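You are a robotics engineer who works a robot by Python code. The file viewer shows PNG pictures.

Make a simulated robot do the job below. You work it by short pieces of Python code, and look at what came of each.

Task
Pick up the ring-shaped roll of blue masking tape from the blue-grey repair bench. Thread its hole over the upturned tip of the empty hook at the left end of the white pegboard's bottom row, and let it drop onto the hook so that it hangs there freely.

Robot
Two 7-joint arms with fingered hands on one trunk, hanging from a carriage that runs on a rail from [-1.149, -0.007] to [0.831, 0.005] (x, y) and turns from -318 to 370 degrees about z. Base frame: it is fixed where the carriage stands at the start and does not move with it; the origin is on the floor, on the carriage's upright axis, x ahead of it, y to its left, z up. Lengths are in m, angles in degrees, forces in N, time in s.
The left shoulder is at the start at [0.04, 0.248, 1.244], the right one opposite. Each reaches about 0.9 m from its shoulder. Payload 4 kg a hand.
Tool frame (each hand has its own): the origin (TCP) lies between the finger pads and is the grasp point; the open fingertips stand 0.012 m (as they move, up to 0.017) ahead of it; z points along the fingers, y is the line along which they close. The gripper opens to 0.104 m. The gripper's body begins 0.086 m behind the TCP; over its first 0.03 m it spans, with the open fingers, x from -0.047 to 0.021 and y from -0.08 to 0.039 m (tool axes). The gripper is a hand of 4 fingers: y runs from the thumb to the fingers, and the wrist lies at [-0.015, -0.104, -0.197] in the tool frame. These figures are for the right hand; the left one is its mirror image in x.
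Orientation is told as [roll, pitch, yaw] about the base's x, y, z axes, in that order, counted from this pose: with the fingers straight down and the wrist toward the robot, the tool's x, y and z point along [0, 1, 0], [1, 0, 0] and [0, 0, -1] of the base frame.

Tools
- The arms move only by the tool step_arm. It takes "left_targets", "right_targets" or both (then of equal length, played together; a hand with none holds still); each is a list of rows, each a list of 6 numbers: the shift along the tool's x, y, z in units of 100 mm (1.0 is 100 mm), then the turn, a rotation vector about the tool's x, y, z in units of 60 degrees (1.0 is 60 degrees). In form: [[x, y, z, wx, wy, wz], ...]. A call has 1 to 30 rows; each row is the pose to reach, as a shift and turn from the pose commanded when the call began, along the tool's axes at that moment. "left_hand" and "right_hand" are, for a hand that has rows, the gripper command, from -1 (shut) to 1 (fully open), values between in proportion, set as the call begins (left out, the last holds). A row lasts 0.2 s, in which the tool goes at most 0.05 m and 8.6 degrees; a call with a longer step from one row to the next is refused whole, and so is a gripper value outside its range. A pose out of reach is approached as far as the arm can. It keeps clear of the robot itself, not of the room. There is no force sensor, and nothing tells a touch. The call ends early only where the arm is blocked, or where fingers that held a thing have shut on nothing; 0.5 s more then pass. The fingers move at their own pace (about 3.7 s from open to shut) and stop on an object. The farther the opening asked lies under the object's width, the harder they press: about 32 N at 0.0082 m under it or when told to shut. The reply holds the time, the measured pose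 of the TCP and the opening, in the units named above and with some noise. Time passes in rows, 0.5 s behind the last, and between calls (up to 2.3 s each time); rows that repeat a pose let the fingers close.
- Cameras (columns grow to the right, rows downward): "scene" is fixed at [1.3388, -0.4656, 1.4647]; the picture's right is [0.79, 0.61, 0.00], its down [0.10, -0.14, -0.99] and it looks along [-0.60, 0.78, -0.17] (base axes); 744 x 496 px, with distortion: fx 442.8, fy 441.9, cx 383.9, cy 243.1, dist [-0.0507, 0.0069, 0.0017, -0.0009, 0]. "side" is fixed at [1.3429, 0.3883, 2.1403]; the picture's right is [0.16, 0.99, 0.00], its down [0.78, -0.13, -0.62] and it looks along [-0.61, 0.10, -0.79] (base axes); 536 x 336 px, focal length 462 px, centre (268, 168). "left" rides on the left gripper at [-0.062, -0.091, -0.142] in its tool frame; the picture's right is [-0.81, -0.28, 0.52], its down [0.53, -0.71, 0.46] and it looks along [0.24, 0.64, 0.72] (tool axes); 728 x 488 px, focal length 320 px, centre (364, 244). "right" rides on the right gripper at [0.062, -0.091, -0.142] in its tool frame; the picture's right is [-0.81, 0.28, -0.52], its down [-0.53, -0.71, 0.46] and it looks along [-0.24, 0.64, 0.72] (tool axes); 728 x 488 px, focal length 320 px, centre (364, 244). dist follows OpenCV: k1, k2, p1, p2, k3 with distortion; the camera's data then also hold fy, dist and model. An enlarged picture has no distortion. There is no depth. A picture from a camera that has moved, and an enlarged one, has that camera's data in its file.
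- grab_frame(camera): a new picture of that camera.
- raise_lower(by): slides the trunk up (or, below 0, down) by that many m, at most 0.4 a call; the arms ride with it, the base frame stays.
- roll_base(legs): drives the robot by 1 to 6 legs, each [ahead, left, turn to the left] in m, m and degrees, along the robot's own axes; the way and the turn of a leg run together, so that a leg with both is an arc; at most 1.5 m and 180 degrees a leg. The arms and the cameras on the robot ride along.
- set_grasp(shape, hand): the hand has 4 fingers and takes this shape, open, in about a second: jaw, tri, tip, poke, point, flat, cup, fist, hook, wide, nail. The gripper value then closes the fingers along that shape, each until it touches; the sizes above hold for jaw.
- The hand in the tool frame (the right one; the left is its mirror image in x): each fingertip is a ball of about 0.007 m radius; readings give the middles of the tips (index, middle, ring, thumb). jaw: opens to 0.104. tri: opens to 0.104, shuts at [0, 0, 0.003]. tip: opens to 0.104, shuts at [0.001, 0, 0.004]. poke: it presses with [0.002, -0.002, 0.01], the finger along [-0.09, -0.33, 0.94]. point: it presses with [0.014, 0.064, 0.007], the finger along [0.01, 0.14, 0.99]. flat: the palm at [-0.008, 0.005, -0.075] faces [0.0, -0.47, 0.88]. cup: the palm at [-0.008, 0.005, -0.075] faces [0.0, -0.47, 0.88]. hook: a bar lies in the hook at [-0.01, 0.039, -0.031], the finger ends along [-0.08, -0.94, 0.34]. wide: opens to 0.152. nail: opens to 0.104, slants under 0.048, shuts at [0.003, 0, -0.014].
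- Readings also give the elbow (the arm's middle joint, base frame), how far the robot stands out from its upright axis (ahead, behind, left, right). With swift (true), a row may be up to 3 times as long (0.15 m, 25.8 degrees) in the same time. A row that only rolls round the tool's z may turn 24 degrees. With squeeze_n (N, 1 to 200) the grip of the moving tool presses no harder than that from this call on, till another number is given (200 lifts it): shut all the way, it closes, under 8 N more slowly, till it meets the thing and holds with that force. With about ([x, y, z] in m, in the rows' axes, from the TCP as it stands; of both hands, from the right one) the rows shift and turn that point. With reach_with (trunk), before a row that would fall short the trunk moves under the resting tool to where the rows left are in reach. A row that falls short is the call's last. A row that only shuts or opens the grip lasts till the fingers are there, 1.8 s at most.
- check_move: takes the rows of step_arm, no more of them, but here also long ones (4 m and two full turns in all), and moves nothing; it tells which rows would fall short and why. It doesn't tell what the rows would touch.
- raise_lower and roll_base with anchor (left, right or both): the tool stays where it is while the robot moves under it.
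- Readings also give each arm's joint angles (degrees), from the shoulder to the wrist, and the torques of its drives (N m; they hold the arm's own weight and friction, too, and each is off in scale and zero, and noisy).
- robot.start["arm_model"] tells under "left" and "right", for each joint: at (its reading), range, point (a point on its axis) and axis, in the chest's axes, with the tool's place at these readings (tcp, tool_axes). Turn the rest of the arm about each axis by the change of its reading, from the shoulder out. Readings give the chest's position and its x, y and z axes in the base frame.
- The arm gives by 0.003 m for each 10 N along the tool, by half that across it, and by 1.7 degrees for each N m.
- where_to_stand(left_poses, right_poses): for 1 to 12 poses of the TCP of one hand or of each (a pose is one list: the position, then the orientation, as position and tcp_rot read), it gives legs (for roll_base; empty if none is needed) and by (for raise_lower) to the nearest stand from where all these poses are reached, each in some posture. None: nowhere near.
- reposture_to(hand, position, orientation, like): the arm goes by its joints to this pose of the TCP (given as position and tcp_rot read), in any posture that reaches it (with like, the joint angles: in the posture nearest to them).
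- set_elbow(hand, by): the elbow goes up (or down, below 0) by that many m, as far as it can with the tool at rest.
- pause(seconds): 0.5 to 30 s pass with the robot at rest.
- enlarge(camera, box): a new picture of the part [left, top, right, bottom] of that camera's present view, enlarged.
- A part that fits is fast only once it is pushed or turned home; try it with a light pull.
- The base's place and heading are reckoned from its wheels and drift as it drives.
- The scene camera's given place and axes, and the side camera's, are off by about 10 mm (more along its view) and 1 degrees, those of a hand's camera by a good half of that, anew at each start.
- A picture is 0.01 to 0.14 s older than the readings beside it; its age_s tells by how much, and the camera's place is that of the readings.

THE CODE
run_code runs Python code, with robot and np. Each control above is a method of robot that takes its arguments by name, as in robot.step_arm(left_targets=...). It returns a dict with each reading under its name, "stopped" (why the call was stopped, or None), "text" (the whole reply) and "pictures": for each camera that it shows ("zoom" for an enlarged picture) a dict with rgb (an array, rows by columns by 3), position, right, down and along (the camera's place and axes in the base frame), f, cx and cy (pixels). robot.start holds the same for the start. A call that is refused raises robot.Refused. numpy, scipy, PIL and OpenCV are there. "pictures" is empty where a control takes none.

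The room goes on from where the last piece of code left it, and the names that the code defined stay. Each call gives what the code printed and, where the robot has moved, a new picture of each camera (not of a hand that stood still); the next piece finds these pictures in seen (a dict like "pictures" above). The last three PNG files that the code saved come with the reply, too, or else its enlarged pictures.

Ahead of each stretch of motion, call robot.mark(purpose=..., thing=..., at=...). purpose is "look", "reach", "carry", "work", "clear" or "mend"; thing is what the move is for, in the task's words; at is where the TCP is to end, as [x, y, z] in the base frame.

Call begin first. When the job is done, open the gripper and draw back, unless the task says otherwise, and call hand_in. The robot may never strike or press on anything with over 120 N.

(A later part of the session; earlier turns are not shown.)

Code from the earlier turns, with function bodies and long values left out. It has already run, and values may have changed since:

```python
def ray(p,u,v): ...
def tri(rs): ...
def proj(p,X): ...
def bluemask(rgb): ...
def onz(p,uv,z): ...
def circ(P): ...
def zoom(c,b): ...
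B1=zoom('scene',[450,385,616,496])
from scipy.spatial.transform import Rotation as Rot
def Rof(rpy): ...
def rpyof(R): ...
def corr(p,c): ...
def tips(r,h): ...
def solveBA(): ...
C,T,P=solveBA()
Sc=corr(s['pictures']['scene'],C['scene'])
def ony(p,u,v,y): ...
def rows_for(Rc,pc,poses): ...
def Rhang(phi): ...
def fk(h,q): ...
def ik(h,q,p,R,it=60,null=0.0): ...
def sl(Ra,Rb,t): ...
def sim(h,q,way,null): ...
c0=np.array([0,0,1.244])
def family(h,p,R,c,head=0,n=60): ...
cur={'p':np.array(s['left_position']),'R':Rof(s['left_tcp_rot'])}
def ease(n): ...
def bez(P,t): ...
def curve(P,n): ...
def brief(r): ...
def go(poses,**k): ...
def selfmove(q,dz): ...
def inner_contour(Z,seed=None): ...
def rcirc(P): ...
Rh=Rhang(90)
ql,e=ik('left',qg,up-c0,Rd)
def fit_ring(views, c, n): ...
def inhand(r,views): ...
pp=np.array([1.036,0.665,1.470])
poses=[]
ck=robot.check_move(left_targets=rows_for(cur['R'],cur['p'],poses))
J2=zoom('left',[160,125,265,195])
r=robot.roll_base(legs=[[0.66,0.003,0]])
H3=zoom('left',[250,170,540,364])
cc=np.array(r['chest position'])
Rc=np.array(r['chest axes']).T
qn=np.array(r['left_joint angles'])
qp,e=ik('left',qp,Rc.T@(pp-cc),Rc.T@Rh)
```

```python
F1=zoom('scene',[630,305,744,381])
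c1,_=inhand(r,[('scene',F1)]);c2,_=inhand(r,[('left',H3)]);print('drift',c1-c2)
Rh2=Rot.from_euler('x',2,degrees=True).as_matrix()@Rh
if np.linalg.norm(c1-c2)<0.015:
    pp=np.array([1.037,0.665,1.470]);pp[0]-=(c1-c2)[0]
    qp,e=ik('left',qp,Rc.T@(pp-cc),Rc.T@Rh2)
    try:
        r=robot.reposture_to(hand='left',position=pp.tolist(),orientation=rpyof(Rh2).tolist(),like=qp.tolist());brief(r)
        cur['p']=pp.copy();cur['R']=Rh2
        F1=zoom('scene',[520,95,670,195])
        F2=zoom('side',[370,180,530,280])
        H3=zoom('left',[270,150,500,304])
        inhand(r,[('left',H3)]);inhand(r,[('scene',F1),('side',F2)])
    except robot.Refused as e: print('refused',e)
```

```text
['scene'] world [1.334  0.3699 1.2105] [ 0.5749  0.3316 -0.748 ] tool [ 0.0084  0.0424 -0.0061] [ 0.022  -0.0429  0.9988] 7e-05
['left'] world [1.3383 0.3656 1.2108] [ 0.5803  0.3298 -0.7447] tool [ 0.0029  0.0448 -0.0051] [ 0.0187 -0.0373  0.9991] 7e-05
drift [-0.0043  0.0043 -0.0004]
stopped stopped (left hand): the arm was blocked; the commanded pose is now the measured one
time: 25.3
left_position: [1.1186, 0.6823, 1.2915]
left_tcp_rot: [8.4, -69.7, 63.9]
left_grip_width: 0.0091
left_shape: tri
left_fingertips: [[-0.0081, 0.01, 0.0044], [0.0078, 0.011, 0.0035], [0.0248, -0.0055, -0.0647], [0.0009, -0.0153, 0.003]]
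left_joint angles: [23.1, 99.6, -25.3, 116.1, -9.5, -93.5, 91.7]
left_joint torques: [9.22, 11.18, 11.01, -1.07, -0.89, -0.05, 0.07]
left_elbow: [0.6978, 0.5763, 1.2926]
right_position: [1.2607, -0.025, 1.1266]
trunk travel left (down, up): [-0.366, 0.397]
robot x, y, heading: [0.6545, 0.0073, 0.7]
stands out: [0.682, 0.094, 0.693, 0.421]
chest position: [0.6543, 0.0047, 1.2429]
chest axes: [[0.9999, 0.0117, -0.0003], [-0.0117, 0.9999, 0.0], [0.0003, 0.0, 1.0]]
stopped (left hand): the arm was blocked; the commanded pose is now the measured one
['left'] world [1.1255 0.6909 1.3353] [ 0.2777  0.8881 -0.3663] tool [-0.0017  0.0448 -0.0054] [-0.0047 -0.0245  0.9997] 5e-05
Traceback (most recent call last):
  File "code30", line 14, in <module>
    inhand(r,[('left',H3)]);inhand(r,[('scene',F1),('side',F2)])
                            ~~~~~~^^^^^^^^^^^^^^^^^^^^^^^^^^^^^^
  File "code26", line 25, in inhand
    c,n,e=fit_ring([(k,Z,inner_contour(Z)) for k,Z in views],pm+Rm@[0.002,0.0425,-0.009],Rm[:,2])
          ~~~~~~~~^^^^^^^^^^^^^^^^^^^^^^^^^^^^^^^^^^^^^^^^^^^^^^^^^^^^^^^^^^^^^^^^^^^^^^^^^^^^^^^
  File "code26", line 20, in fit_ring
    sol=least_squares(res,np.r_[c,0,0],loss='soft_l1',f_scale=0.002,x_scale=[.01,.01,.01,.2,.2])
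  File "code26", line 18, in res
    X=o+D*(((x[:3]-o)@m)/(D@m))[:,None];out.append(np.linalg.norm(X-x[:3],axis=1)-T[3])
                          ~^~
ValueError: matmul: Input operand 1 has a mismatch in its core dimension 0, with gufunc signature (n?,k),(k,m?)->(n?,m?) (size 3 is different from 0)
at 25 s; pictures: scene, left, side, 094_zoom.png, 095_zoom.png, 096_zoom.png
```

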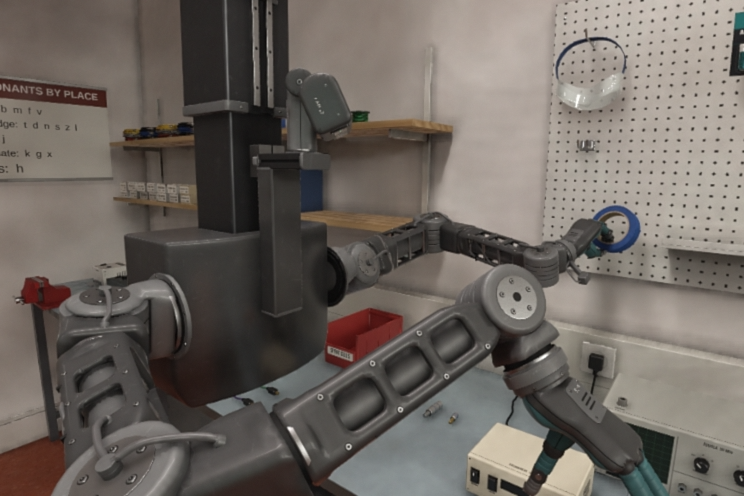

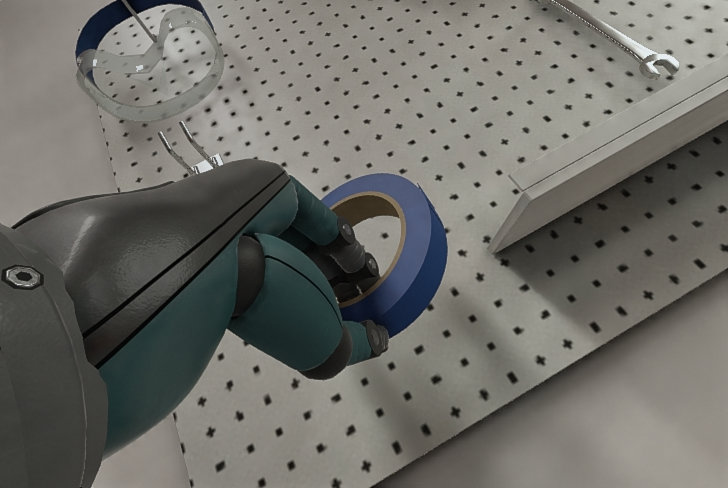

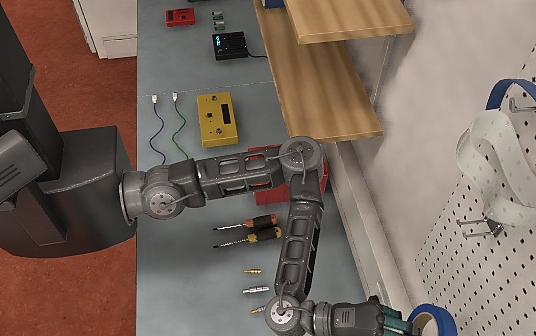

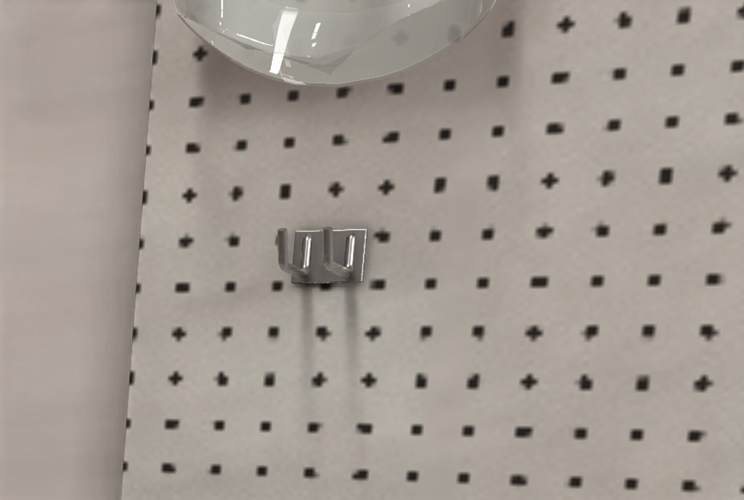

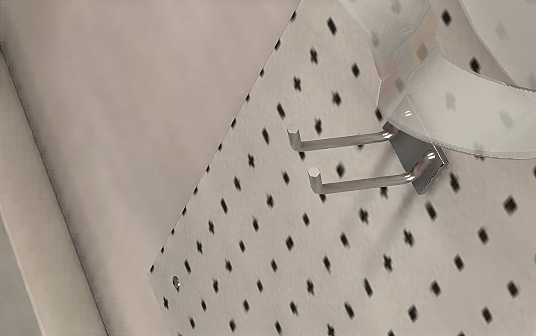

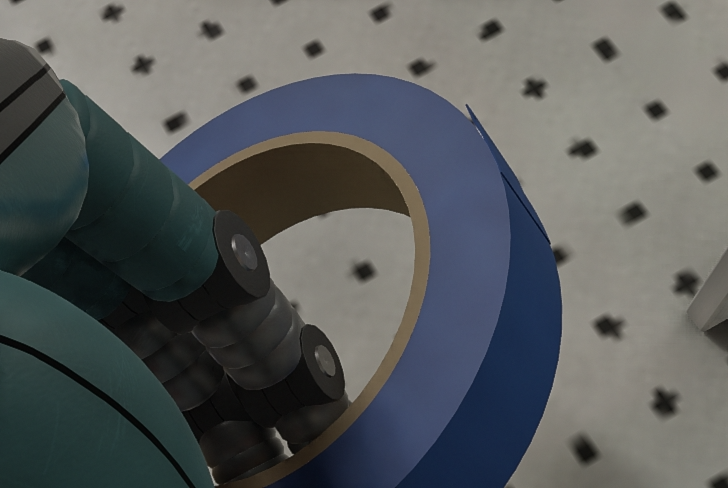

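```python
qb=np.array(r['left_joint angles']);print(qn,qp,qb,rpyof(Rh2))
cc=np.array(r['chest position']);Rc=np.array(r['chest axes']).T
for t in (1,1.2,1.4,1.5,1.6,1.7,1.8,2,2.2):
    q=qn+(qb-qn)*t;p,R,pts,_=fk('left',q)
    print(t,q.round(),(Rc@p+cc).round(3),round(np.degrees(Rot.from_matrix(Rc@R@Rh2.T).magnitude())),(Rc@pts[3]+cc).round(3),(Rc@pts[5]+cc).round(3))
cur['p']=np.array(r['left_position']);cur['R']=Rof(r['left_tcp_rot'])
ck=robot.check_move(left_targets=rows_for(cur['R'],cur['p'],[(pp,Rh2)]));print({k:v for k,v in ck.items() if k!='pictures'})
K1=zoom('side',[230,100,390,200])
K2=zoom('scene',[330,180,490,286])
K3=zoom('scene',[270,80,470,213])
```

```text
[ 44.1  48.1 -32.8 113.4  -1.4 -74.2  51.8] [ 36.3932  32.3142  19.6524 114.7003 -69.7008 -52.2318  28.8624] [ 23.1  99.6 -25.3 116.1  -9.5 -93.5  91.7] [180. -88. -90.]
1 [ 23. 100. -25. 116. -10. -94.  92.] [1.12  0.683 1.291] 28 [0.697 0.576 1.292] [1.035 0.478 1.261]
1.2 [ 19. 110. -24. 117. -11. -97. 100.] [1.091 0.691 1.353] 19 [0.682 0.563 1.345] [1.022 0.489 1.283]
1.4 [  15.  120.  -22.  117.  -13. -101.  108.] [1.072 0.676 1.417] 15 [0.677 0.54  1.398] [1.014 0.491 1.306]
1.5 [  13.  125.  -22.  117.  -14. -103.  112.] [1.067 0.661 1.448] 18 [0.677 0.524 1.423] [1.012 0.488 1.318]
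1.6 [  10.  130.  -21.  118.  -14. -105.  116.] [1.065 0.641 1.478] 22 [0.68  0.507 1.447] [1.012 0.482 1.329]
1.7 [   8.  136.  -20.  118.  -15. -107.  120.] [1.066 0.616 1.505] 28 [0.685 0.488 1.469] [1.012 0.475 1.339]
1.8 [   6.  141.  -19.  118.  -16. -109.  124.] [1.069 0.586 1.528] 34 [0.691 0.466 1.49 ] [1.014 0.465 1.348]
2 [   2.  151.  -18.  119.  -18. -113.  132.] [1.081 0.516 1.564] 47 [0.709 0.419 1.523] [1.022 0.44  1.362]
2.2 [  -2.  161.  -16.  119.  -19. -117.  140.] [1.098 0.434 1.581] 62 [0.731 0.366 1.546] [1.033 0.408 1.368]
{'stopped': None, 'text': 'every row is in reach\nleft fingertips at the last pose, as now bent (base frame): [[1.051, 0.669, 1.479], [1.034, 0.669, 1.481], [1.017, 0.6, 1.463], [1.041, 0.669, 1.455]]', 'every row is in reach': '', 'left fingertips at the last pose, as now bent (base frame)': [[1.051, 0.669, 1.479], [1.034, 0.669, 1.481], [1.017, 0.6, 1.463], [1.041, 0.669, 1.455]]}
at 25 s; pictures: scene, side, 099_zoom.png, 100_zoom.png, 101_zoom.png
```

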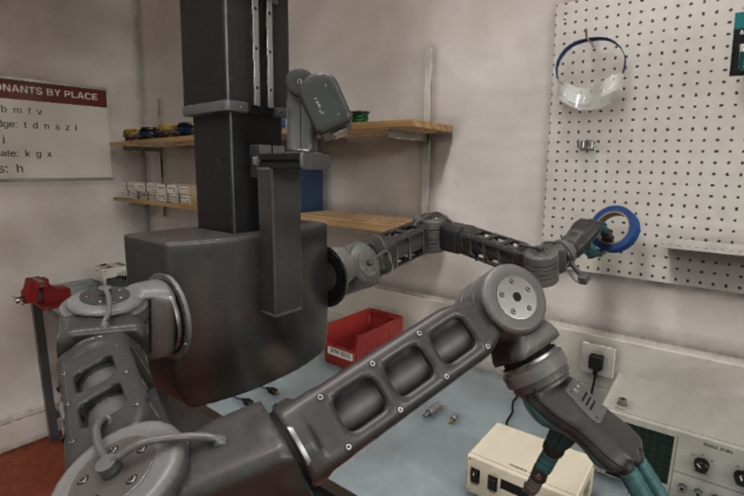

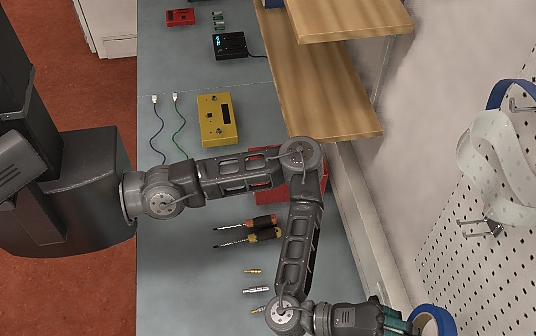

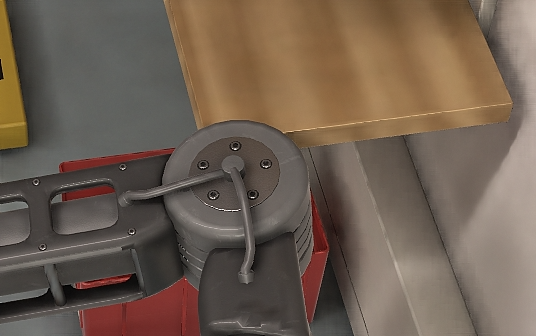

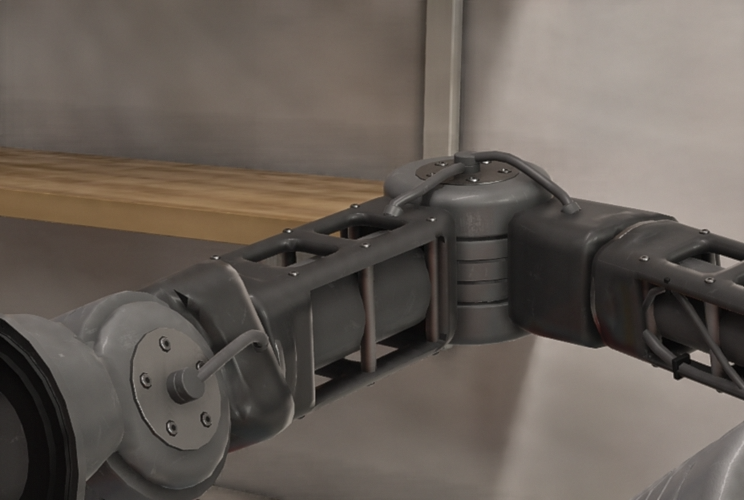

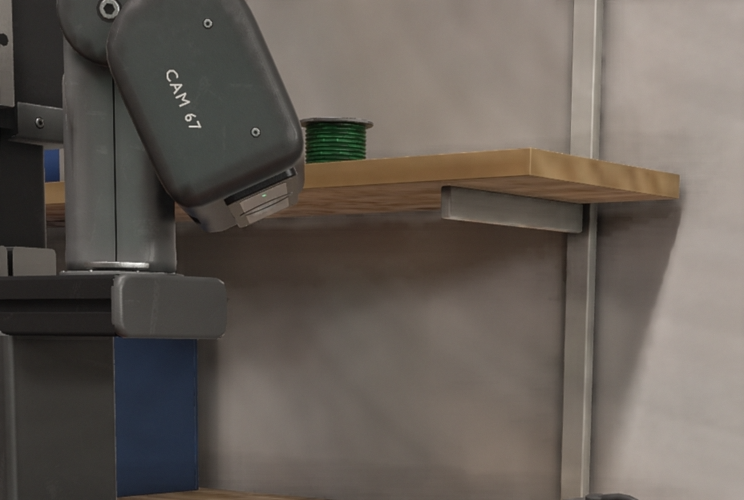

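```python
def shelfdist(X):
    out=[]
    for z0,z1 in ((1.285,1.315),(1.58,1.61)):
        lo=np.array([-1,0.565,z0]);hi=np.array([0.642,0.8,z1]);out.append(np.linalg.norm(X-np.clip(X,lo,hi)))
    return min(out)
def sim2(q,way,verbose=True):
    for (pa,Ra,ca),(pb,Rb,cb) in zip(way[:-1],way[1:]):
        worst=0;dm=9;q6=0
        for t in np.linspace(0,1,21)[1:]:
            c=np.array(ca)*(1-t)+np.array(cb)*t
            q,e=ik('left',q,Rc.T@(np.array(pa)*(1-t)+np.array(pb)*t-c),Rc.T@sl(Ra,Rb,t),it=25);worst=max(worst,e)
            el=Rc@fk('left',q)[2][3]+c;dm=min(dm,shelfdist(el));q6=min(q6,q[5])
        print('  ',np.round(q),'elbow',el.round(3),'min shelf',round(dm,3),'q6',round(q6),round(worst,4))
    return q
pin=np.array([1.038,0.745,1.45])
for dx,dz in ((0.11,0),(0.14,0),(0.14,-0.08),(0.16,-0.15),(0.11,0.1)):
    c1_=cc+[dx,0,0];c2_=c1_+[0,0,dz]
    print(dx,dz)
    sim2(qb,[(cur['p'],cur['R'],cc),(cur['p'],cur['R'],c1_),(cur['p'],cur['R'],c2_),(pp,Rh2,c2_),(pin+[0,0,0.02],Rh2,c2_),(pin,Rh2,c2_),(pin+[0,-0.11,0],Rh2,c2_)])
```

```text
0.11 0
   [ 36. 127. -49. 134.   0. -92. 111.] elbow [0.711 0.526 1.396] min shelf 0.055 q6 -94 0.0
   [ 36. 127. -49. 134.   0. -92. 111.] elbow [0.711 0.526 1.396] min shelf 0.113 q6 -92 0.0
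   [  36.  138.  -37.  132.   -2. -105.   99.] elbow [0.683 0.484 1.441] min shelf 0.115 q6 -105 0.0
   [ 37. 137. -44. 121.  -6. -95. 105.] elbow [0.684 0.49  1.434] min shelf 0.147 q6 -104 0.0
   [ 36. 136. -46. 122.  -8. -97. 107.] elbow [0.687 0.494 1.43 ] min shelf 0.143 q6 -97 0.0
   [  36.  137.  -36.  137.   -3. -111.   98.] elbow [0.688 0.488 1.439] min shelf 0.143 q6 -111 0.0
0.14 0
   [ 39. 133. -54. 138.   0. -90. 115.] elbow [0.715 0.507 1.411] min shelf 0.055 q6 -94 0.0
   [ 39. 133. -54. 138.   0. -90. 115.] elbow [0.715 0.507 1.411] min shelf 0.134 q6 -90 0.0
   [  40.  144.  -41.  135.   -0. -103.  103.] elbow [0.686 0.459 1.45 ] min shelf 0.135 q6 -103 0.0
   [ 40. 142. -49. 124.  -5. -93. 109.] elbow [0.69  0.469 1.443] min shelf 0.167 q6 -102 0.0
   [ 39. 141. -51. 125.  -7. -95. 111.] elbow [0.694 0.474 1.44 ] min shelf 0.163 q6 -95 0.0
   [  40.  143.  -40.  141.   -1. -109.  102.] elbow [0.688 0.462 1.448] min shelf 0.164 q6 -109 0.0
0.14 -0.08
   [ 39. 133. -54. 138.   0. -90. 115.] elbow [0.715 0.507 1.411] min shelf 0.055 q6 -94 0.0
   [ 43. 138. -44. 135.  11. -82. 106.] elbow [0.69  0.486 1.343] min shelf 0.097 q6 -90 0.0
   [ 41. 147. -32. 128.   7. -93.  96.] elbow [0.675 0.442 1.378] min shelf 0.099 q6 -93 0.0
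   [ 41. 144. -39. 117.   0. -84. 101.] elbow [0.683 0.458 1.368] min shelf 0.126 q6 -93 0.0
   [ 41. 143. -42. 119.  -1. -86. 103.] elbow [0.683 0.461 1.365] min shelf 0.122 q6 -86 0.0
   [ 42. 147. -31. 134.   7. -99.  95.] elbow [0.672 0.441 1.376] min shelf 0.123 q6 -99 0.0
0.16 -0.15
   [ 41. 137. -57. 140.  -1. -89. 117.] elbow [0.718 0.493 1.419] min shelf 0.055 q6 -94 0.0
   [ 46. 145. -37. 132.  21. -74. 100.] elbow [0.683 0.452 1.289] min shelf 0.114 q6 -88 0.0
   [ 45. 147. -25. 121.  10. -85.  87.] elbow [0.68  0.439 1.299] min shelf 0.123 q6 -85 0.0
   [ 45. 143. -33. 111.   4. -76.  91.] elbow [0.69  0.459 1.288] min shelf 0.116 q6 -84 0.0
   [ 46. 143. -35. 114.   2. -78.  92.] elbow [0.687 0.461 1.283] min shelf 0.113 q6 -78 0.0
   [ 47. 147. -24. 128.  11. -90.  85.] elbow [0.673 0.439 1.293] min shelf 0.114 q6 -90 0.0
0.11 0.1
   [ 36. 127. -49. 134.   0. -92. 111.] elbow [0.711 0.526 1.396] min shelf 0.055 q6 -94 0.0
   [  29.  117.  -58.  132.  -11. -101.  120.] elbow [0.752 0.553 1.461] min shelf 0.117 q6 -101 0.0
   [  38.  127.  -51.  136.  -17. -115.  101.] elbow [0.705 0.526 1.494] min shelf 0.113 q6 -115 0.0061
   [  40.  128.  -57.  124.  -17. -105.  109.] elbow [0.697 0.524 1.491] min shelf 0.112 q6 -115 0.0014
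   [  39.  126.  -59.  124.  -19. -107.  110.] elbow [0.703 0.529 1.486] min shelf 0.112 q6 -107 0.0
   [  64.  116.  -71.  140.  -34. -115.   83.] elbow [0.695 0.556 1.403] min shelf 0.104 q6 -115 0.0057
at 25 s; pictures: none, as the robot has not moved
```

```python
k1=corr(K1,C['side']);k2=corr(K2,C['scene'])
Xt,e=tri([ray(k1,234,166),ray(k2,467,168)]);print('elbow cap',Xt,e)
p,R,pts,axs=fk('left',qb);el=Rc@pts[3]+cc;print(el,Rc@axs[3])
print('cap rim',onz(k1,[(163,185),(307,185),(235,121)],Xt[2]-0.012)-Xt)
print('shelf end',onz(k1,[(285,131),(510,101),(197,128)],1.311))
lo=np.array([-1,0.563,1.288]);hi=np.array([0.640,0.8,1.313])
def clear(q,c):
    p,R,pts,axs=fk('left',q);el=Rc@pts[3]+c;a=Rc@axs[3];sh=Rc@pts[1]+c
    u=np.cross(a,[1,0,0]);u/=np.linalg.norm(u);v=np.cross(a,u)
    th=np.linspace(0,2*np.pi,48)
    X=np.concatenate([el+a*h+rr*(np.outer(np.cos(th),u)+np.outer(np.sin(th),v)) for h in np.linspace(-.06,.06,25) for rr in (0.05,0.03)])
    d1=np.linalg.norm(X-np.clip(X,lo,hi),axis=1).min()
    X=np.linspace(sh,el,30);d2=np.linalg.norm(X-np.clip(X,lo,hi),axis=1).min()-0.05
    return round(d1,4),round(d2,4),el.round(3)
q=qb.copy()
for i,dx in enumerate(np.linspace(0,0.12,25)):
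    c=cc+[dx,0,0];q,e=ik('left',q,Rc.T@(cur['p']-c),Rc.T@cur['R'])
    if i%2==0:print(round(dx,3),q.round(),clear(q,c))
Lp=corr(robot.grab_frame(camera='left')['pictures']['left'],C['left'])
print('tray front top',tri([ray(Lp,510,177),ray(Sc,665,243)]))
```

```text
elbow cap [0.6941 0.5704 1.3407] [0.0011482380771604336, 0.001148238077160275]
[0.6971 0.5756 1.2917] [-0.0454  0.1503 -0.9876]
cap rim [[-0.0025 -0.0474 -0.012 ]
 [ 0.0126  0.0469 -0.012 ]
 [-0.0506  0.0112 -0.012 ]]
shelf end [[0.6428 0.6184 1.311 ]
 [0.6403 0.7821 1.311 ]
 [0.6304 0.5583 1.311 ]]
0.0 [ 23. 100. -25. 116.  -9. -94.  92.] (np.float64(0.0061), np.float64(0.0061), array([0.696, 0.575, 1.293]))
0.01 [ 24. 103. -28. 118.  -7. -94.  95.] (np.float64(0.0055), np.float64(0.0073), array([0.697, 0.572, 1.31 ]))
0.02 [ 26. 106. -31. 120.  -6. -94.  97.] (np.float64(0.0045), np.float64(0.0095), array([0.699, 0.569, 1.324]))
0.03 [ 27. 109. -33. 121.  -4. -94.  99.] (np.float64(0.0029), np.float64(0.014), array([0.7  , 0.565, 1.335]))
0.04 [ 28. 112. -36. 123.  -3. -94. 101.] (np.float64(0.0024), np.float64(0.0195), array([0.701, 0.561, 1.346]))
0.05 [ 29. 114. -38. 125.  -2. -94. 103.] (np.float64(0.0026), np.float64(0.0258), array([0.703, 0.557, 1.355]))
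0.06 [ 31. 116. -40. 126.  -1. -94. 105.] (np.float64(0.0045), np.float64(0.0323), array([0.704, 0.553, 1.363]))
0.07 [ 32. 118. -42. 128.  -1. -94. 106.] (np.float64(0.013), np.float64(0.0389), array([0.706, 0.548, 1.371]))
0.08 [ 33. 121. -44. 129.  -0. -93. 108.] (np.float64(0.0223), np.float64(0.0455), array([0.707, 0.543, 1.378]))
0.09 [ 34. 123. -46. 131.  -0. -93. 109.] (np.float64(0.0314), np.float64(0.0522), array([0.708, 0.538, 1.385]))
0.1 [ 35. 125. -47. 132.   0. -93. 110.] (np.float64(0.0403), np.float64(0.0587), array([0.71 , 0.532, 1.391]))
0.11 [ 36. 127. -49. 134.   0. -92. 111.] (np.float64(0.049), np.float64(0.0653), array([0.711, 0.527, 1.396]))
0.12 [ 37. 129. -51. 135.   0. -92. 113.] (np.float64(0.0565), np.float64(0.0718), array([0.712, 0.521, 1.401]))
tray front top (array([1.2355, 0.6844, 1.3156]), [0.004885541048912314, 0.004885541048912176])
at 25 s; pictures: none, as the robot has not moved
```

```python
def sim3(q,way):
    for (pa,Ra,ca),(pb,Rb,cb) in zip(way[:-1],way[1:]):
        worst=0;dm=9;q6=0
        for t in np.linspace(0,1,21)[1:]:
            c=np.array(ca)*(1-t)+np.array(cb)*t
            q,e=ik('left',q,Rc.T@(np.array(pa)*(1-t)+np.array(pb)*t-c),Rc.T@sl(Ra,Rb,t),it=25);worst=max(worst,e)
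            d=clear(q,c);dm=min(dm,d[0],d[1]);q6=min(q6,q[5])
        print('  ',np.round(q),'elbow',d[2],'min gap',round(dm,3),'q6',round(q6),round(worst,4))
    return q
for dx in (0.08,0.10,0.12):
    c1_=cc+[0.03,0,0];c2_=cc+[dx,0,0];p1=cur['p']+[0.03,0,0]
    print(dx)
    q=sim3(qb,[(p1,cur['R'],c1_),(p1,cur['R'],c2_),(pp,Rh2,c2_),(pin+[0,0,0.02],Rh2,c2_),(pin,Rh2,c2_)])
    print('   swivel gaps',[clear(selfmove(q,dz),c2_)[0] for dz in (-0.03,-0.06,-0.09,-0.12)])
    sim3(q,[(pin,Rh2,c2_),(pin+[0,-0.1,0],Rh2,c2_)])
```

```text
0.08
   [ 29. 114. -38. 125.  -2. -94. 103.] elbow [0.733 0.557 1.355] min gap 0.032 q6 -94 0.0
   [  34.  130.  -32.  128.   -6. -106.   93.] elbow [0.681 0.511 1.42 ] min gap 0.024 q6 -106 0.0
   [ 35. 130. -40. 117.  -9. -96. 100.] elbow [0.677 0.514 1.414] min gap 0.059 q6 -106 0.0
   [ 35. 129. -42. 118. -10. -98. 102.] elbow [0.679 0.517 1.411] min gap 0.056 q6 -98 0.0
   swivel gaps [np.float64(0.0182), np.float64(0.0), np.float64(0.0), np.float64(0.0)]
   [  33.  129.  -33.  132.   -7. -111.   93.] elbow [0.685 0.515 1.417] min gap 0.056 q6 -111 0.0
0.1
   [ 32. 118. -42. 128.  -1. -94. 106.] elbow [0.736 0.548 1.371] min gap 0.032 q6 -94 0.0
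   [  36.  135.  -35.  130.   -4. -106.   96.] elbow [0.682 0.496 1.431] min gap 0.035 q6 -106 0.0
   [ 37. 134. -43. 119.  -8. -95. 103.] elbow [0.68  0.5   1.424] min gap 0.076 q6 -105 0.0
   [ 37. 133. -45. 121.  -9. -97. 105.] elbow [0.683 0.504 1.421] min gap 0.073 q6 -97 0.0
   swivel gaps [np.float64(0.0335), np.float64(0.0), np.float64(0.0), np.float64(0.0)]
   [  36.  134.  -36.  134.   -5. -110.   96.] elbow [0.685 0.5   1.428] min gap 0.074 q6 -110 0.0
0.12
   [ 34. 123. -46. 131.  -0. -93. 109.] elbow [0.738 0.538 1.385] min gap 0.032 q6 -94 0.0
   [  39.  139.  -38.  133.   -2. -104.   99.] elbow [0.683 0.48  1.439] min gap 0.047 q6 -104 0.0
   [ 39. 138. -46. 122.  -7. -94. 106.] elbow [0.684 0.486 1.432] min gap 0.092 q6 -104 0.0
   [ 38. 137. -48. 123.  -8. -96. 107.] elbow [0.687 0.491 1.429] min gap 0.088 q6 -96 0.0
   swivel gaps [np.float64(0.0464), np.float64(0.0103), np.float64(0.0), np.float64(0.0)]
   [  38.  138.  -39.  137.   -3. -109.   99.] elbow [0.685 0.483 1.437] min gap 0.089 q6 -109 0.0
at 25 s; pictures: none, as the robot has not moved
```

```python
robot.mark(purpose='mend',thing='left elbow at the shelf',at=(cur['p']+[0.03,0,0]).tolist())
r=robot.roll_base(legs=[[0.03,0,0]]);brief(r)
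K1=zoom('side',[230,100,390,200])
K2=zoom('scene',[570,185,720,285])
```

```text
stopped None
time: 26.5
left_position: [1.1493, 0.6824, 1.2927]
left_tcp_rot: [8.3, -69.6, 63.9]
left_grip_width: 0.0089
left_shape: tri
left_fingertips: [[-0.0092, 0.0095, 0.0036], [0.0081, 0.0098, 0.0043], [0.0248, -0.0055, -0.0647], [-0.0006, -0.0151, 0.0031]]
left_joint angles: [23.1, 99.7, -25.4, 116.1, -9.5, -93.5, 91.8]
left_joint torques: [8.83, 10.65, 11.46, -1.32, -0.89, -0.13, 0.0]
left_elbow: [0.725, 0.5737, 1.293]
right_position: [1.2905, -0.0258, 1.1278]
trunk travel left (down, up): [-0.366, 0.397]
robot x, y, heading: [0.6859, 0.005, 0.8]
stands out: [0.683, 0.094, 0.692, 0.421]
chest position: [0.6856, 0.0027, 1.2437]
chest axes: [[0.9999, 0.0115, 0.0005], [-0.0115, 0.9999, 0.0], [-0.0005, 0.0, 1.0]]
at 26 s; pictures: scene, right, left, side, 105_zoom.png, 106_zoom.png
```

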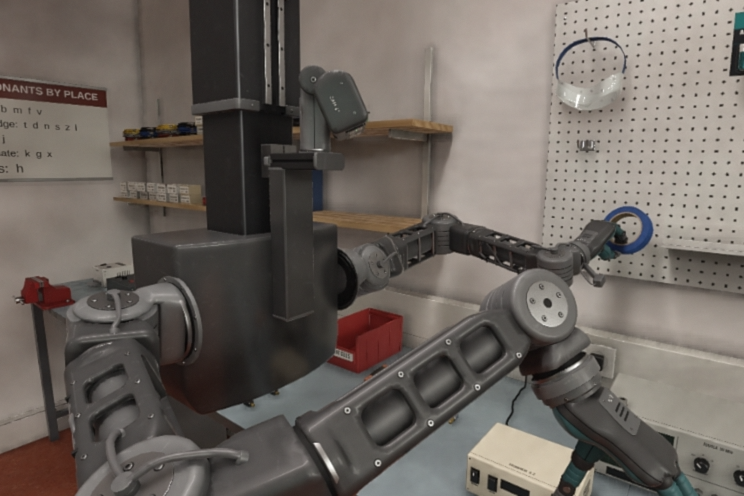

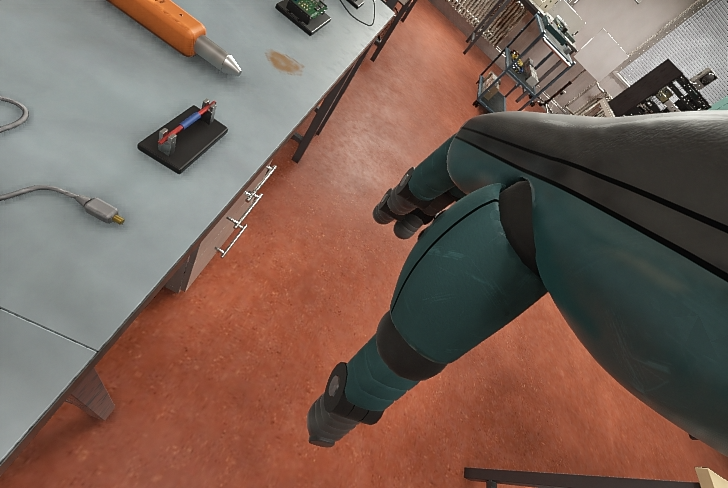

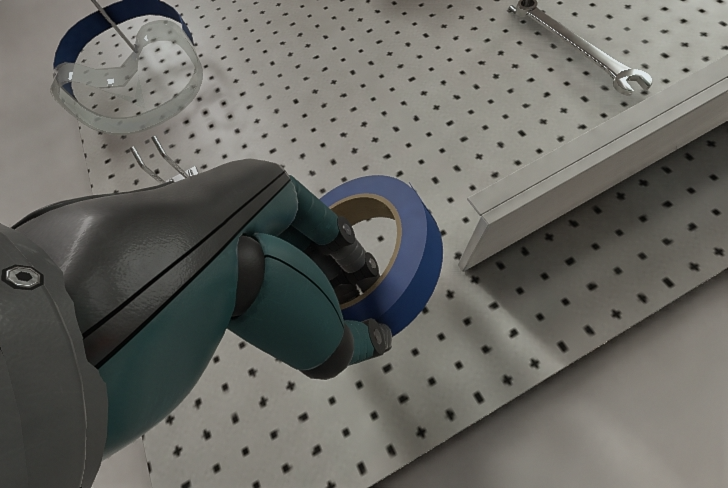

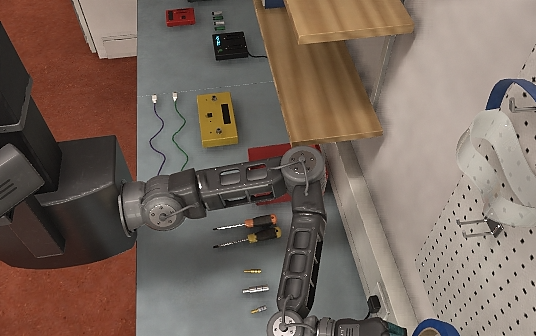

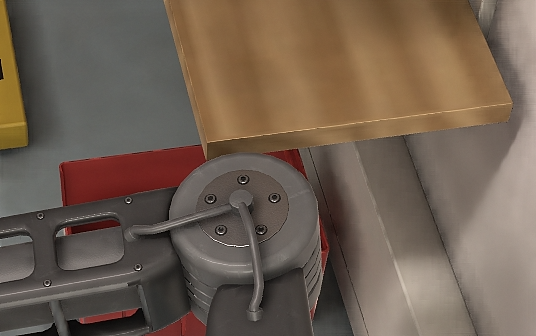

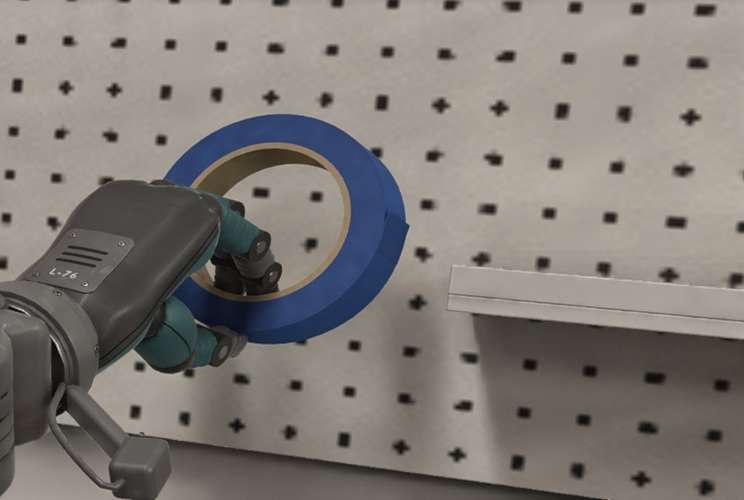

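```python
robot.mark(purpose='mend',thing='left elbow at the shelf',at=list(r['left_position']))
r=robot.roll_base(legs=[[0.09,0,0]],anchor='left');brief(r)
cc=np.array(r['chest position']);Rc=np.array(r['chest axes']).T
qb=np.array(r['left_joint angles'])
cur['p']=np.array(r['left_position']);cur['R']=Rof(r['left_tcp_rot'])
print(clear(qb,cc))
q=sim3(qb,[(cur['p'],cur['R'],cc),(pp,Rh2,cc),(pin+[0,0,0.02],Rh2,cc),(pin,Rh2,cc),(pin+[0,-0.1,0],Rh2,cc)])
print(robot.check_move(left_targets=[[0,0,0,0,0,0]])['text'],tips(r,'left'))
print(robot.check_move(left_targets=rows_for(cur['R'],cur['p'],[(pp,Rh2),(pin+[0,0,0.02],Rh2),(pin,Rh2),(pin+[0,-0.1,0],Rh2)]))['text'])
K2=zoom('scene',[570,185,720,285])
H3=zoom('left',[270,150,500,304])
c1,_=inhand(r,[('scene',K2)]);c2,_=inhand(r,[('left',H3)]);print('drift',c1-c2)
```

```text
stopped None
time: 29.1
left_position: [1.1485, 0.6811, 1.2913]
left_tcp_rot: [8.4, -69.6, 63.9]
left_grip_width: 0.0092
left_shape: tri
left_fingertips: [[-0.0092, 0.0095, 0.0036], [0.009, 0.0097, 0.0049], [0.0248, -0.0055, -0.0647], [-0.0006, -0.0151, 0.0031]]
left_joint angles: [34.9, 122.0, -46.0, 130.9, -0.5, -93.2, 108.2]
left_joint torques: [4.42, 9.15, 9.56, -2.72, -0.79, -0.35, 0.02]
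left_elbow: [0.7391, 0.5382, 1.3814]
right_position: [1.38, -0.0237, 1.1261]
trunk travel left (down, up): [-0.366, 0.397]
robot x, y, heading: [0.7744, 0.0032, 0.8]
stands out: [0.682, 0.104, 0.692, 0.421]
chest position: [0.7743, 0.0042, 1.2426]
chest axes: [[0.9999, 0.012, -0.0003], [-0.012, 0.9999, -0.0001], [0.0003, 0.0001, 1.0]]
(np.float64(0.0433), np.float64(0.0712), array([0.738, 0.539, 1.38 ]))
   [  39.  138.  -39.  133.   -3. -104.   98.] elbow [0.682 0.482 1.435] min gap 0.043 q6 -104 0.0
   [ 40. 137. -46. 122.  -7. -94. 105.] elbow [0.683 0.488 1.428] min gap 0.087 q6 -104 0.0
   [ 39. 136. -48. 123.  -9. -96. 106.] elbow [0.686 0.492 1.425] min gap 0.084 q6 -96 0.0
   [  39.  137.  -39.  137.   -4. -109.   98.] elbow [0.684 0.485 1.433] min gap 0.084 q6 -109 0.0
every row is in reach
left fingertips at the last pose, as now bent (base frame): [[1.16, 0.686, 1.3], [1.143, 0.691, 1.301], [1.106, 0.63, 1.311], [1.148, 0.679, 1.277]] [[1.1597 0.6844 1.2985]
 [1.1428 0.6913 1.2992]
 [1.1062 0.6291 1.3097]
 [1.1476 0.679  1.276 ]]
every row is in reach
left fingertips at the last pose, as now bent (base frame): [[1.047, 0.649, 1.461], [1.029, 0.649, 1.461], [1.013, 0.581, 1.443], [1.039, 0.649, 1.436]]
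['scene'] world [1.1497 0.6867 1.3363] [ 0.2704  0.8931 -0.3594] tool [ 0.0029  0.0441 -0.0102] [ 0.0041 -0.0159  0.9999] 0.00011
['left'] world [1.1516 0.6906 1.3349] [ 0.2709  0.8946 -0.3554] tool [ 0.0022  0.0443 -0.0057] [ 0.0043 -0.0115  0.9999] 6e-05
drift [-0.0019 -0.0039  0.0014]
at 29 s; pictures: scene, right, side, 111_zoom.png, 112_zoom.png
```

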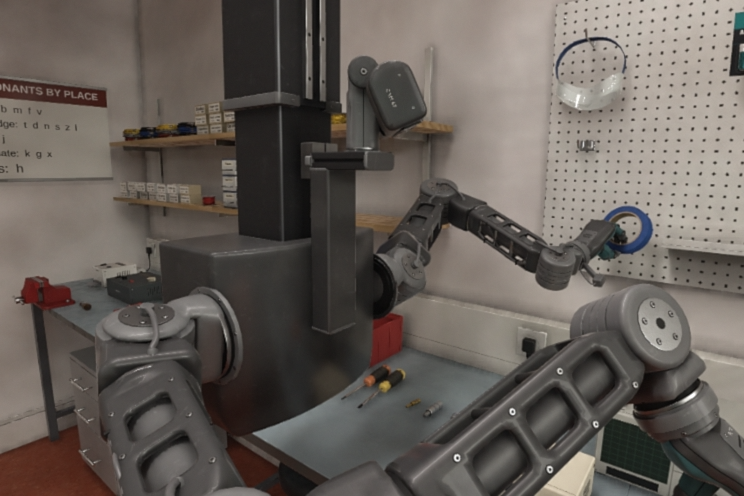

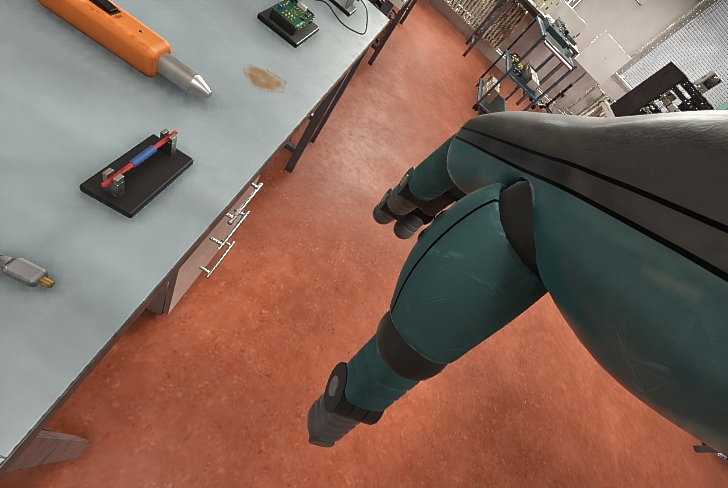

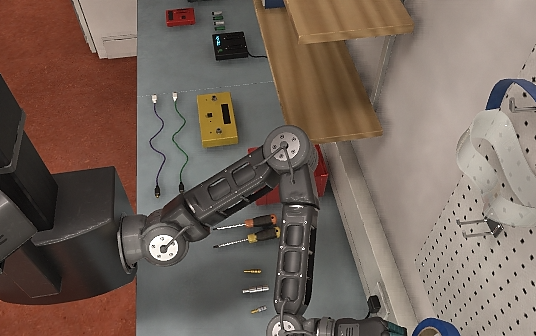

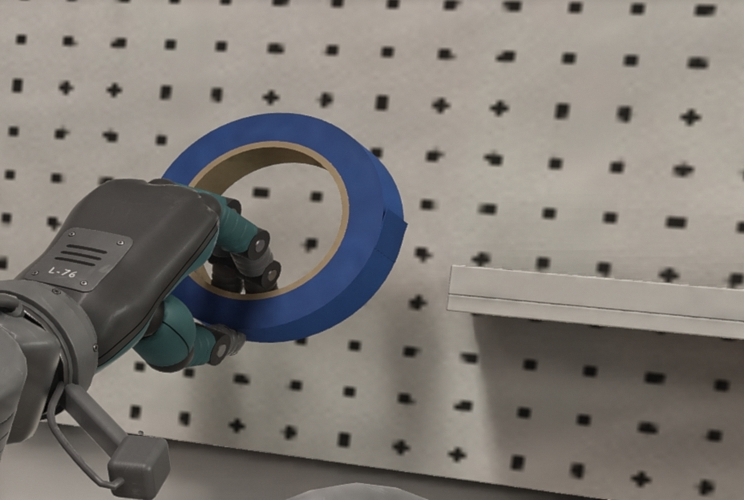

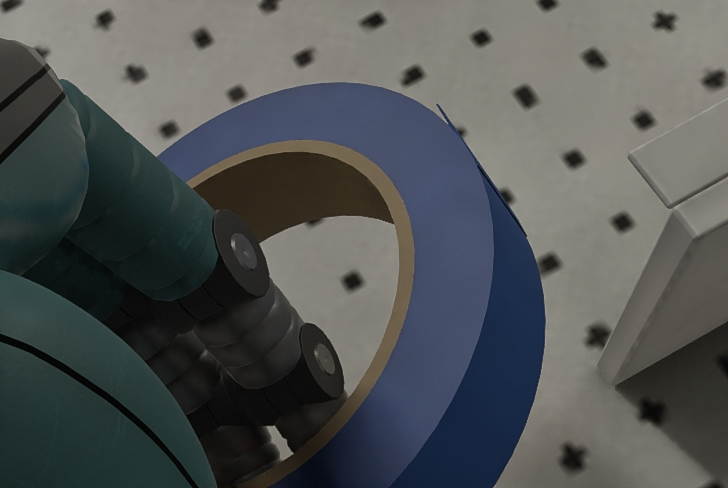

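```python
HK=np.concatenate([np.linspace(P[a+k],P[b+k],15) for k in 'LR' for a,b in (('tip','bend'),('bend','root'))]+[np.linspace(P['root'+k],P['root'+k]+[0,0.003,0.018],6) for k in 'LR'])
def ringgap(p,R,off=np.array([0.002,0.044,0.0065])):
    X=(HK-p)@R-off;rr=np.linalg.norm(X[:,:2],axis=1)
    d=np.c_[np.abs(rr-0.047)-0.009,np.abs(X[:,2])-0.0125]
    return (np.linalg.norm(np.maximum(d,0),axis=1)+np.minimum(d.max(1),0)).min()-0.0027
Rh2=Rot.from_euler('x',0.7,degrees=True).as_matrix()@Rh
pp=np.array([1.038,0.672,1.472]);n=12
ps=curve([cur['p'],[1.10,0.655,1.41],[1.05,0.655,1.47],pp],n)
poses=[(p,sl(cur['R'],Rh2,t)) for p,t in zip(ps,ease(n))]
q=qb.copy();ok=True
for p,R in poses:
    q,e=ik('left',q,Rc.T@(p-cc),Rc.T@R);d=clear(q,cc);g=ringgap(p,R)
    print(q.round(),d[0],round(g,3));ok&=d[0]>0.035 and g>0.02 and e<1e-3
ck=robot.check_move(left_targets=rows_for(cur['R'],cur['p'],poses));print(ck['text'],ok)
if ok and ck['text'].startswith('every row'):
    robot.mark(purpose='carry',thing='roll of blue masking tape',at=[1.038,0.748,1.45])
    r=go(poses)
    F1=zoom('scene',[520,95,670,195])
    F2=zoom('side',[370,180,530,280])
    H3=zoom('left',[270,150,500,304])
    inhand(r,[('left',H3)]);inhand(r,[('scene',F1)])
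```

```text
[ 35. 122. -46. 131.  -0. -94. 108.] 0.0432 0.161
[ 35. 123. -45. 132.  -0. -95. 107.] 0.0435 0.15
[ 36. 124. -43. 132.   0. -96. 105.] 0.0443 0.133
[ 36. 125. -42. 133.   0. -98. 104.] 0.046 0.112
[  36.  127.  -40.  133.    0. -100.  102.] 0.0491 0.089
[  37.  129.  -39.  134.    0. -102.  100.] 0.0539 0.064
[  38.  131.  -37.  134.    0. -103.   99.] 0.0605 0.047
[  39.  133.  -37.  134.    0. -103.   98.] 0.0685 0.038
[  39.  135.  -37.  133.   -0. -103.   97.] 0.0761 0.037
[  40.  137.  -37.  133.   -1. -103.   97.] 0.0818 0.037
[  41.  138.  -38.  133.   -2. -103.   97.] 0.086 0.035
[  41.  138.  -39.  132.   -2. -102.   98.] 0.0874 0.033
every row is in reach
left fingertips at the last pose, as now bent (base frame): [[1.047, 0.676, 1.483], [1.029, 0.676, 1.483], [1.013, 0.607, 1.467], [1.039, 0.676, 1.458]] True
stopped None
time: 31.8
left_position: [1.038, 0.6719, 1.4747]
left_tcp_rot: [-171.1, -89.2, -99.0]
left_grip_width: 0.0092
left_shape: tri
left_fingertips: [[-0.0092, 0.0095, 0.0036], [0.009, 0.0097, 0.0049], [0.0248, -0.0055, -0.0647], [-0.0006, -0.0151, 0.0031]]
left_joint angles: [47.0, 133.1, -40.9, 132.2, -6.9, -102.0, 91.5]
left_joint torques: [0.26, 6.49, 8.78, -3.73, -0.7, -0.08, 0.06]
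left_elbow: [0.6728, 0.5051, 1.3997]
right_position: [1.3803, -0.0236, 1.1263]
left joints allow a turn about the tool's z of: [230.0, -20.0]
trunk travel left (down, up): [-0.366, 0.397]
robot x, y, heading: [0.7745, 0.0032, 0.8]
stands out: [0.682, 0.158, 0.678, 0.421]
chest position: [0.7747, 0.0042, 1.2425]
chest axes: [[0.9999, 0.012, 0.0], [-0.012, 0.9999, 0.0], [0.0, 0.0, 1.0]]
['left'] world [1.0733 0.5061 1.4055] [-0.7947  0.3594 -0.4891] tool [-0.0354 -0.067  -0.1667] [ 0.7964 -0.4923  0.3513] 0.0
['scene'] world [1.0336 0.6621 1.5171] [-0.0074  1.     -0.0034] tool [ 0.0043  0.0426 -0.0092] [ 0.0091 -0.0171  0.9998] 0.0001
at 32 s; pictures: scene, left, side, 116_zoom.png, 117_zoom.png, 118_zoom.png
```

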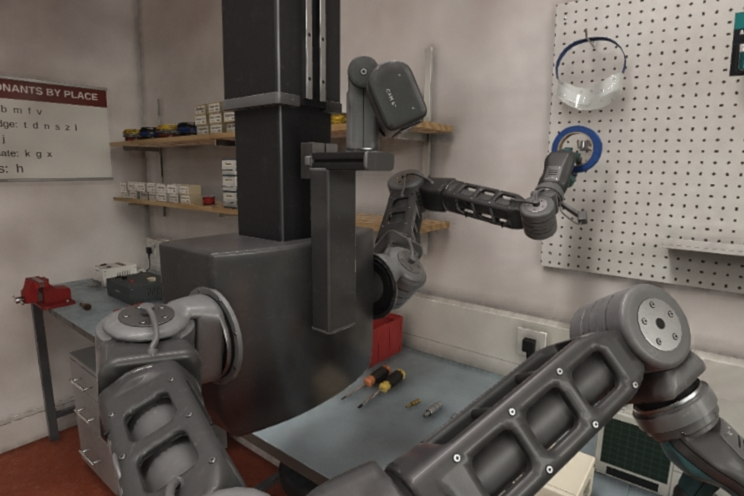

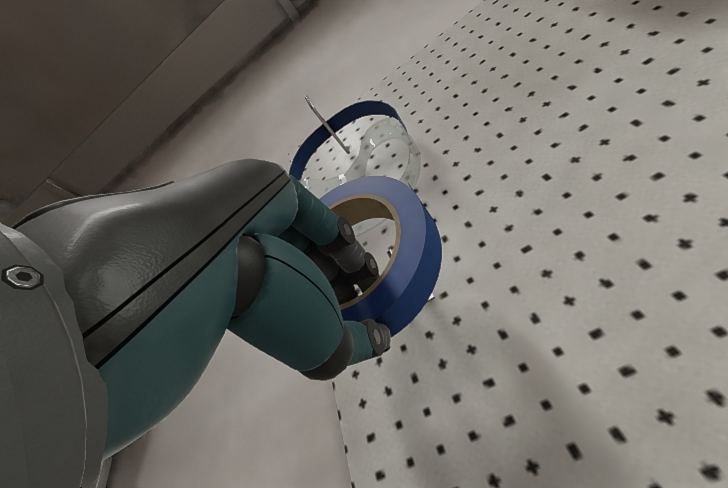

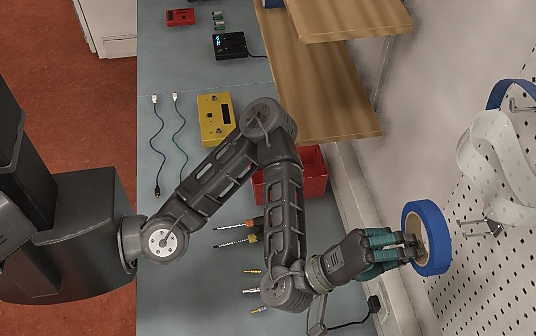

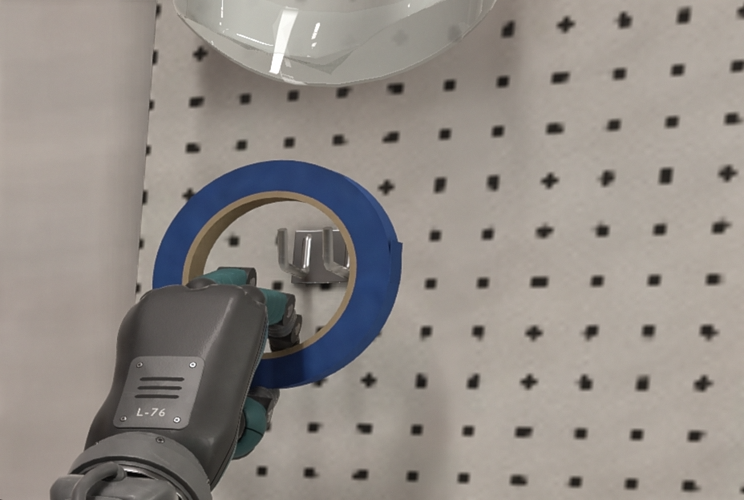

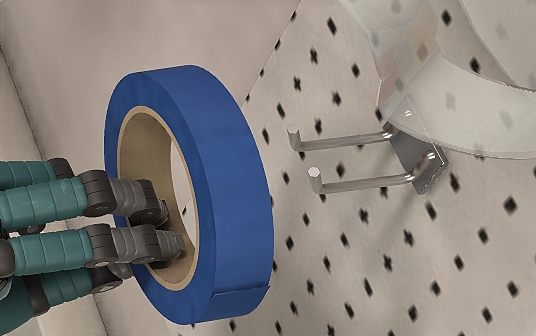

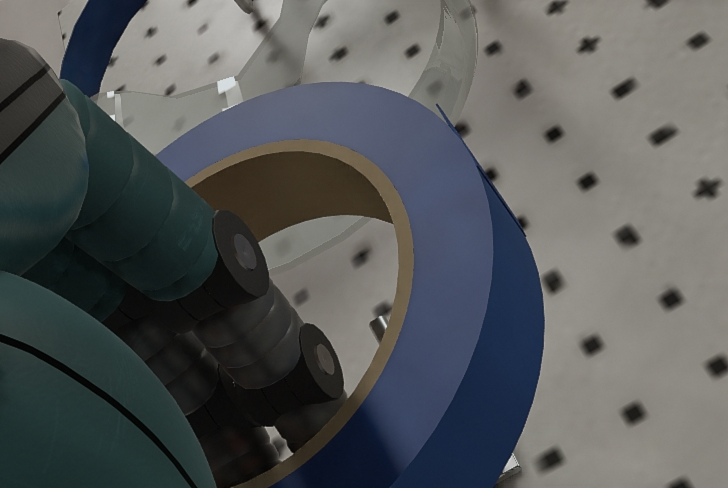

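```python
c,nrm=inhand(r,[('scene',F1),('side',F2)])
qb=np.array(r['left_joint angles']);cc=np.array(r['chest position'])
print('now',clear(qb,cc))
hi[0]=0.642;lo[1]=0.560
for name,c_ in (('as is',cc),('x+.045',cc+[0.045,0,0]),('z+.05',cc+[0,0,0.05]),('z+.08',cc+[0,0,0.08])):
    print(name)
    for p in (pp,np.array([1.038,0.735,1.474]),np.array([1.038,0.752,1.448]),np.array([1.038,0.67,1.448])):
        q,e=ik('left',qb,Rc.T@(p-c_),Rc.T@Rh2);out=[]
        for dz in (0,-0.015,-0.03,-0.045,-0.06,-0.08,-0.1):
            qq=selfmove(q,dz) if dz else q
            out.append('%d/%d:%d'%(qq[1],qq[5],1000*min(clear(qq,c_)[:2])))
        print('  ',p,round(q[3]),out)
K1=zoom('side',[210,80,370,180])
K2=zoom('scene',[350,150,490,244])
K3=zoom('scene',[540,118,624,174])
```

```text
['scene', 'side'] world [1.033  0.6652 1.5173] [-0.0111  0.9999 -0.002 ] tool [ 0.0049  0.0427 -0.0061] [ 0.0128 -0.0158  0.9998] 0.00024
now (np.float64(0.0481), np.float64(0.0619), array([0.673, 0.502, 1.401]))
as is
   [1.038 0.672 1.472] 132 ['133/-101:46', '130/-101:26', '128/-100:6', '126/-100:0', '124/-99:0', '121/-98:-7', '119/-97:-6']
   [1.038 0.735 1.474] 123 ['132/-93:44', '130/-92:23', '128/-92:3', '126/-91:0', '124/-90:-3', '122/-89:-11', '120/-88:-11']
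   [1.038 0.752 1.448] 122 ['131/-93:39', '129/-93:19', '127/-92:1', '126/-91:0', '124/-90:-5', '122/-89:-13', '120/-88:-14']
   [1.038 0.67  1.448] 134 ['132/-104:45', '130/-104:25', '128/-103:6', '125/-102:0', '124/-102:-1', '121/-100:-9', '119/-99:-9']
x+.045
   [1.038 0.672 1.472] 137 ['141/-97:62', '138/-97:39', '136/-96:20', '135/-96:2', '132/-95:0', '130/-94:2', '128/-93:3']
   [1.038 0.735 1.474] 128 ['140/-89:58', '138/-89:36', '136/-88:17', '134/-88:2', '133/-87:0', '131/-86:2', '128/-85:3']
   [1.038 0.752 1.448] 127 ['139/-90:54', '137/-89:32', '135/-89:14', '134/-88:0', '133/-87:0', '131/-86:0', '129/-85:2']
   [1.038 0.67  1.448] 139 ['140/-100:60', '138/-100:38', '136/-99:20', '135/-98:2', '133/-98:0', '131/-97:1', '129/-95:2']
z+.05
   [1.038 0.672 1.472] 135 ['131/-107:86', '129/-106:69', '127/-105:51', '125/-105:34', '124/-104:17', '122/-102:0', '120/-101:0']
   [1.038 0.735 1.474] 126 ['131/-98:85', '129/-97:67', '127/-97:49', '126/-96:31', '124/-95:14', '123/-93:0', '121/-92:-6']
   [1.038 0.752 1.448] 124 ['129/-99:81', '128/-98:63', '126/-97:42', '125/-96:25', '124/-95:8', '122/-93:0', '121/-92:-10']
   [1.038 0.67  1.448] 136 ['130/-110:84', '128/-109:65', '126/-108:48', '125/-107:31', '123/-106:15', '121/-105:0', '120/-103:-1']
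z+.08
   [1.038 0.672 1.472] 136 ['130/-110:110', '128/-109:91', '126/-108:75', '124/-108:59', '123/-107:44', '121/-105:21', '120/-103:0']
   [1.038 0.735 1.474] 127 ['130/-101:107', '128/-100:89', '126/-100:74', '125/-99:57', '124/-98:41', '122/-96:17', '121/-94:0']
   [1.038 0.752 1.448] 125 ['128/-102:101', '126/-101:85', '125/-100:70', '124/-99:51', '123/-98:35', '122/-96:12', '121/-94:0']
   [1.038 0.67  1.448] 137 ['128/-113:110', '126/-112:92', '125/-112:77', '123/-110:60', '122/-109:42', '121/-108:21', '120/-106:1']
at 32 s; pictures: 120_zoom.png, 121_zoom.png, 122_zoom.png
```

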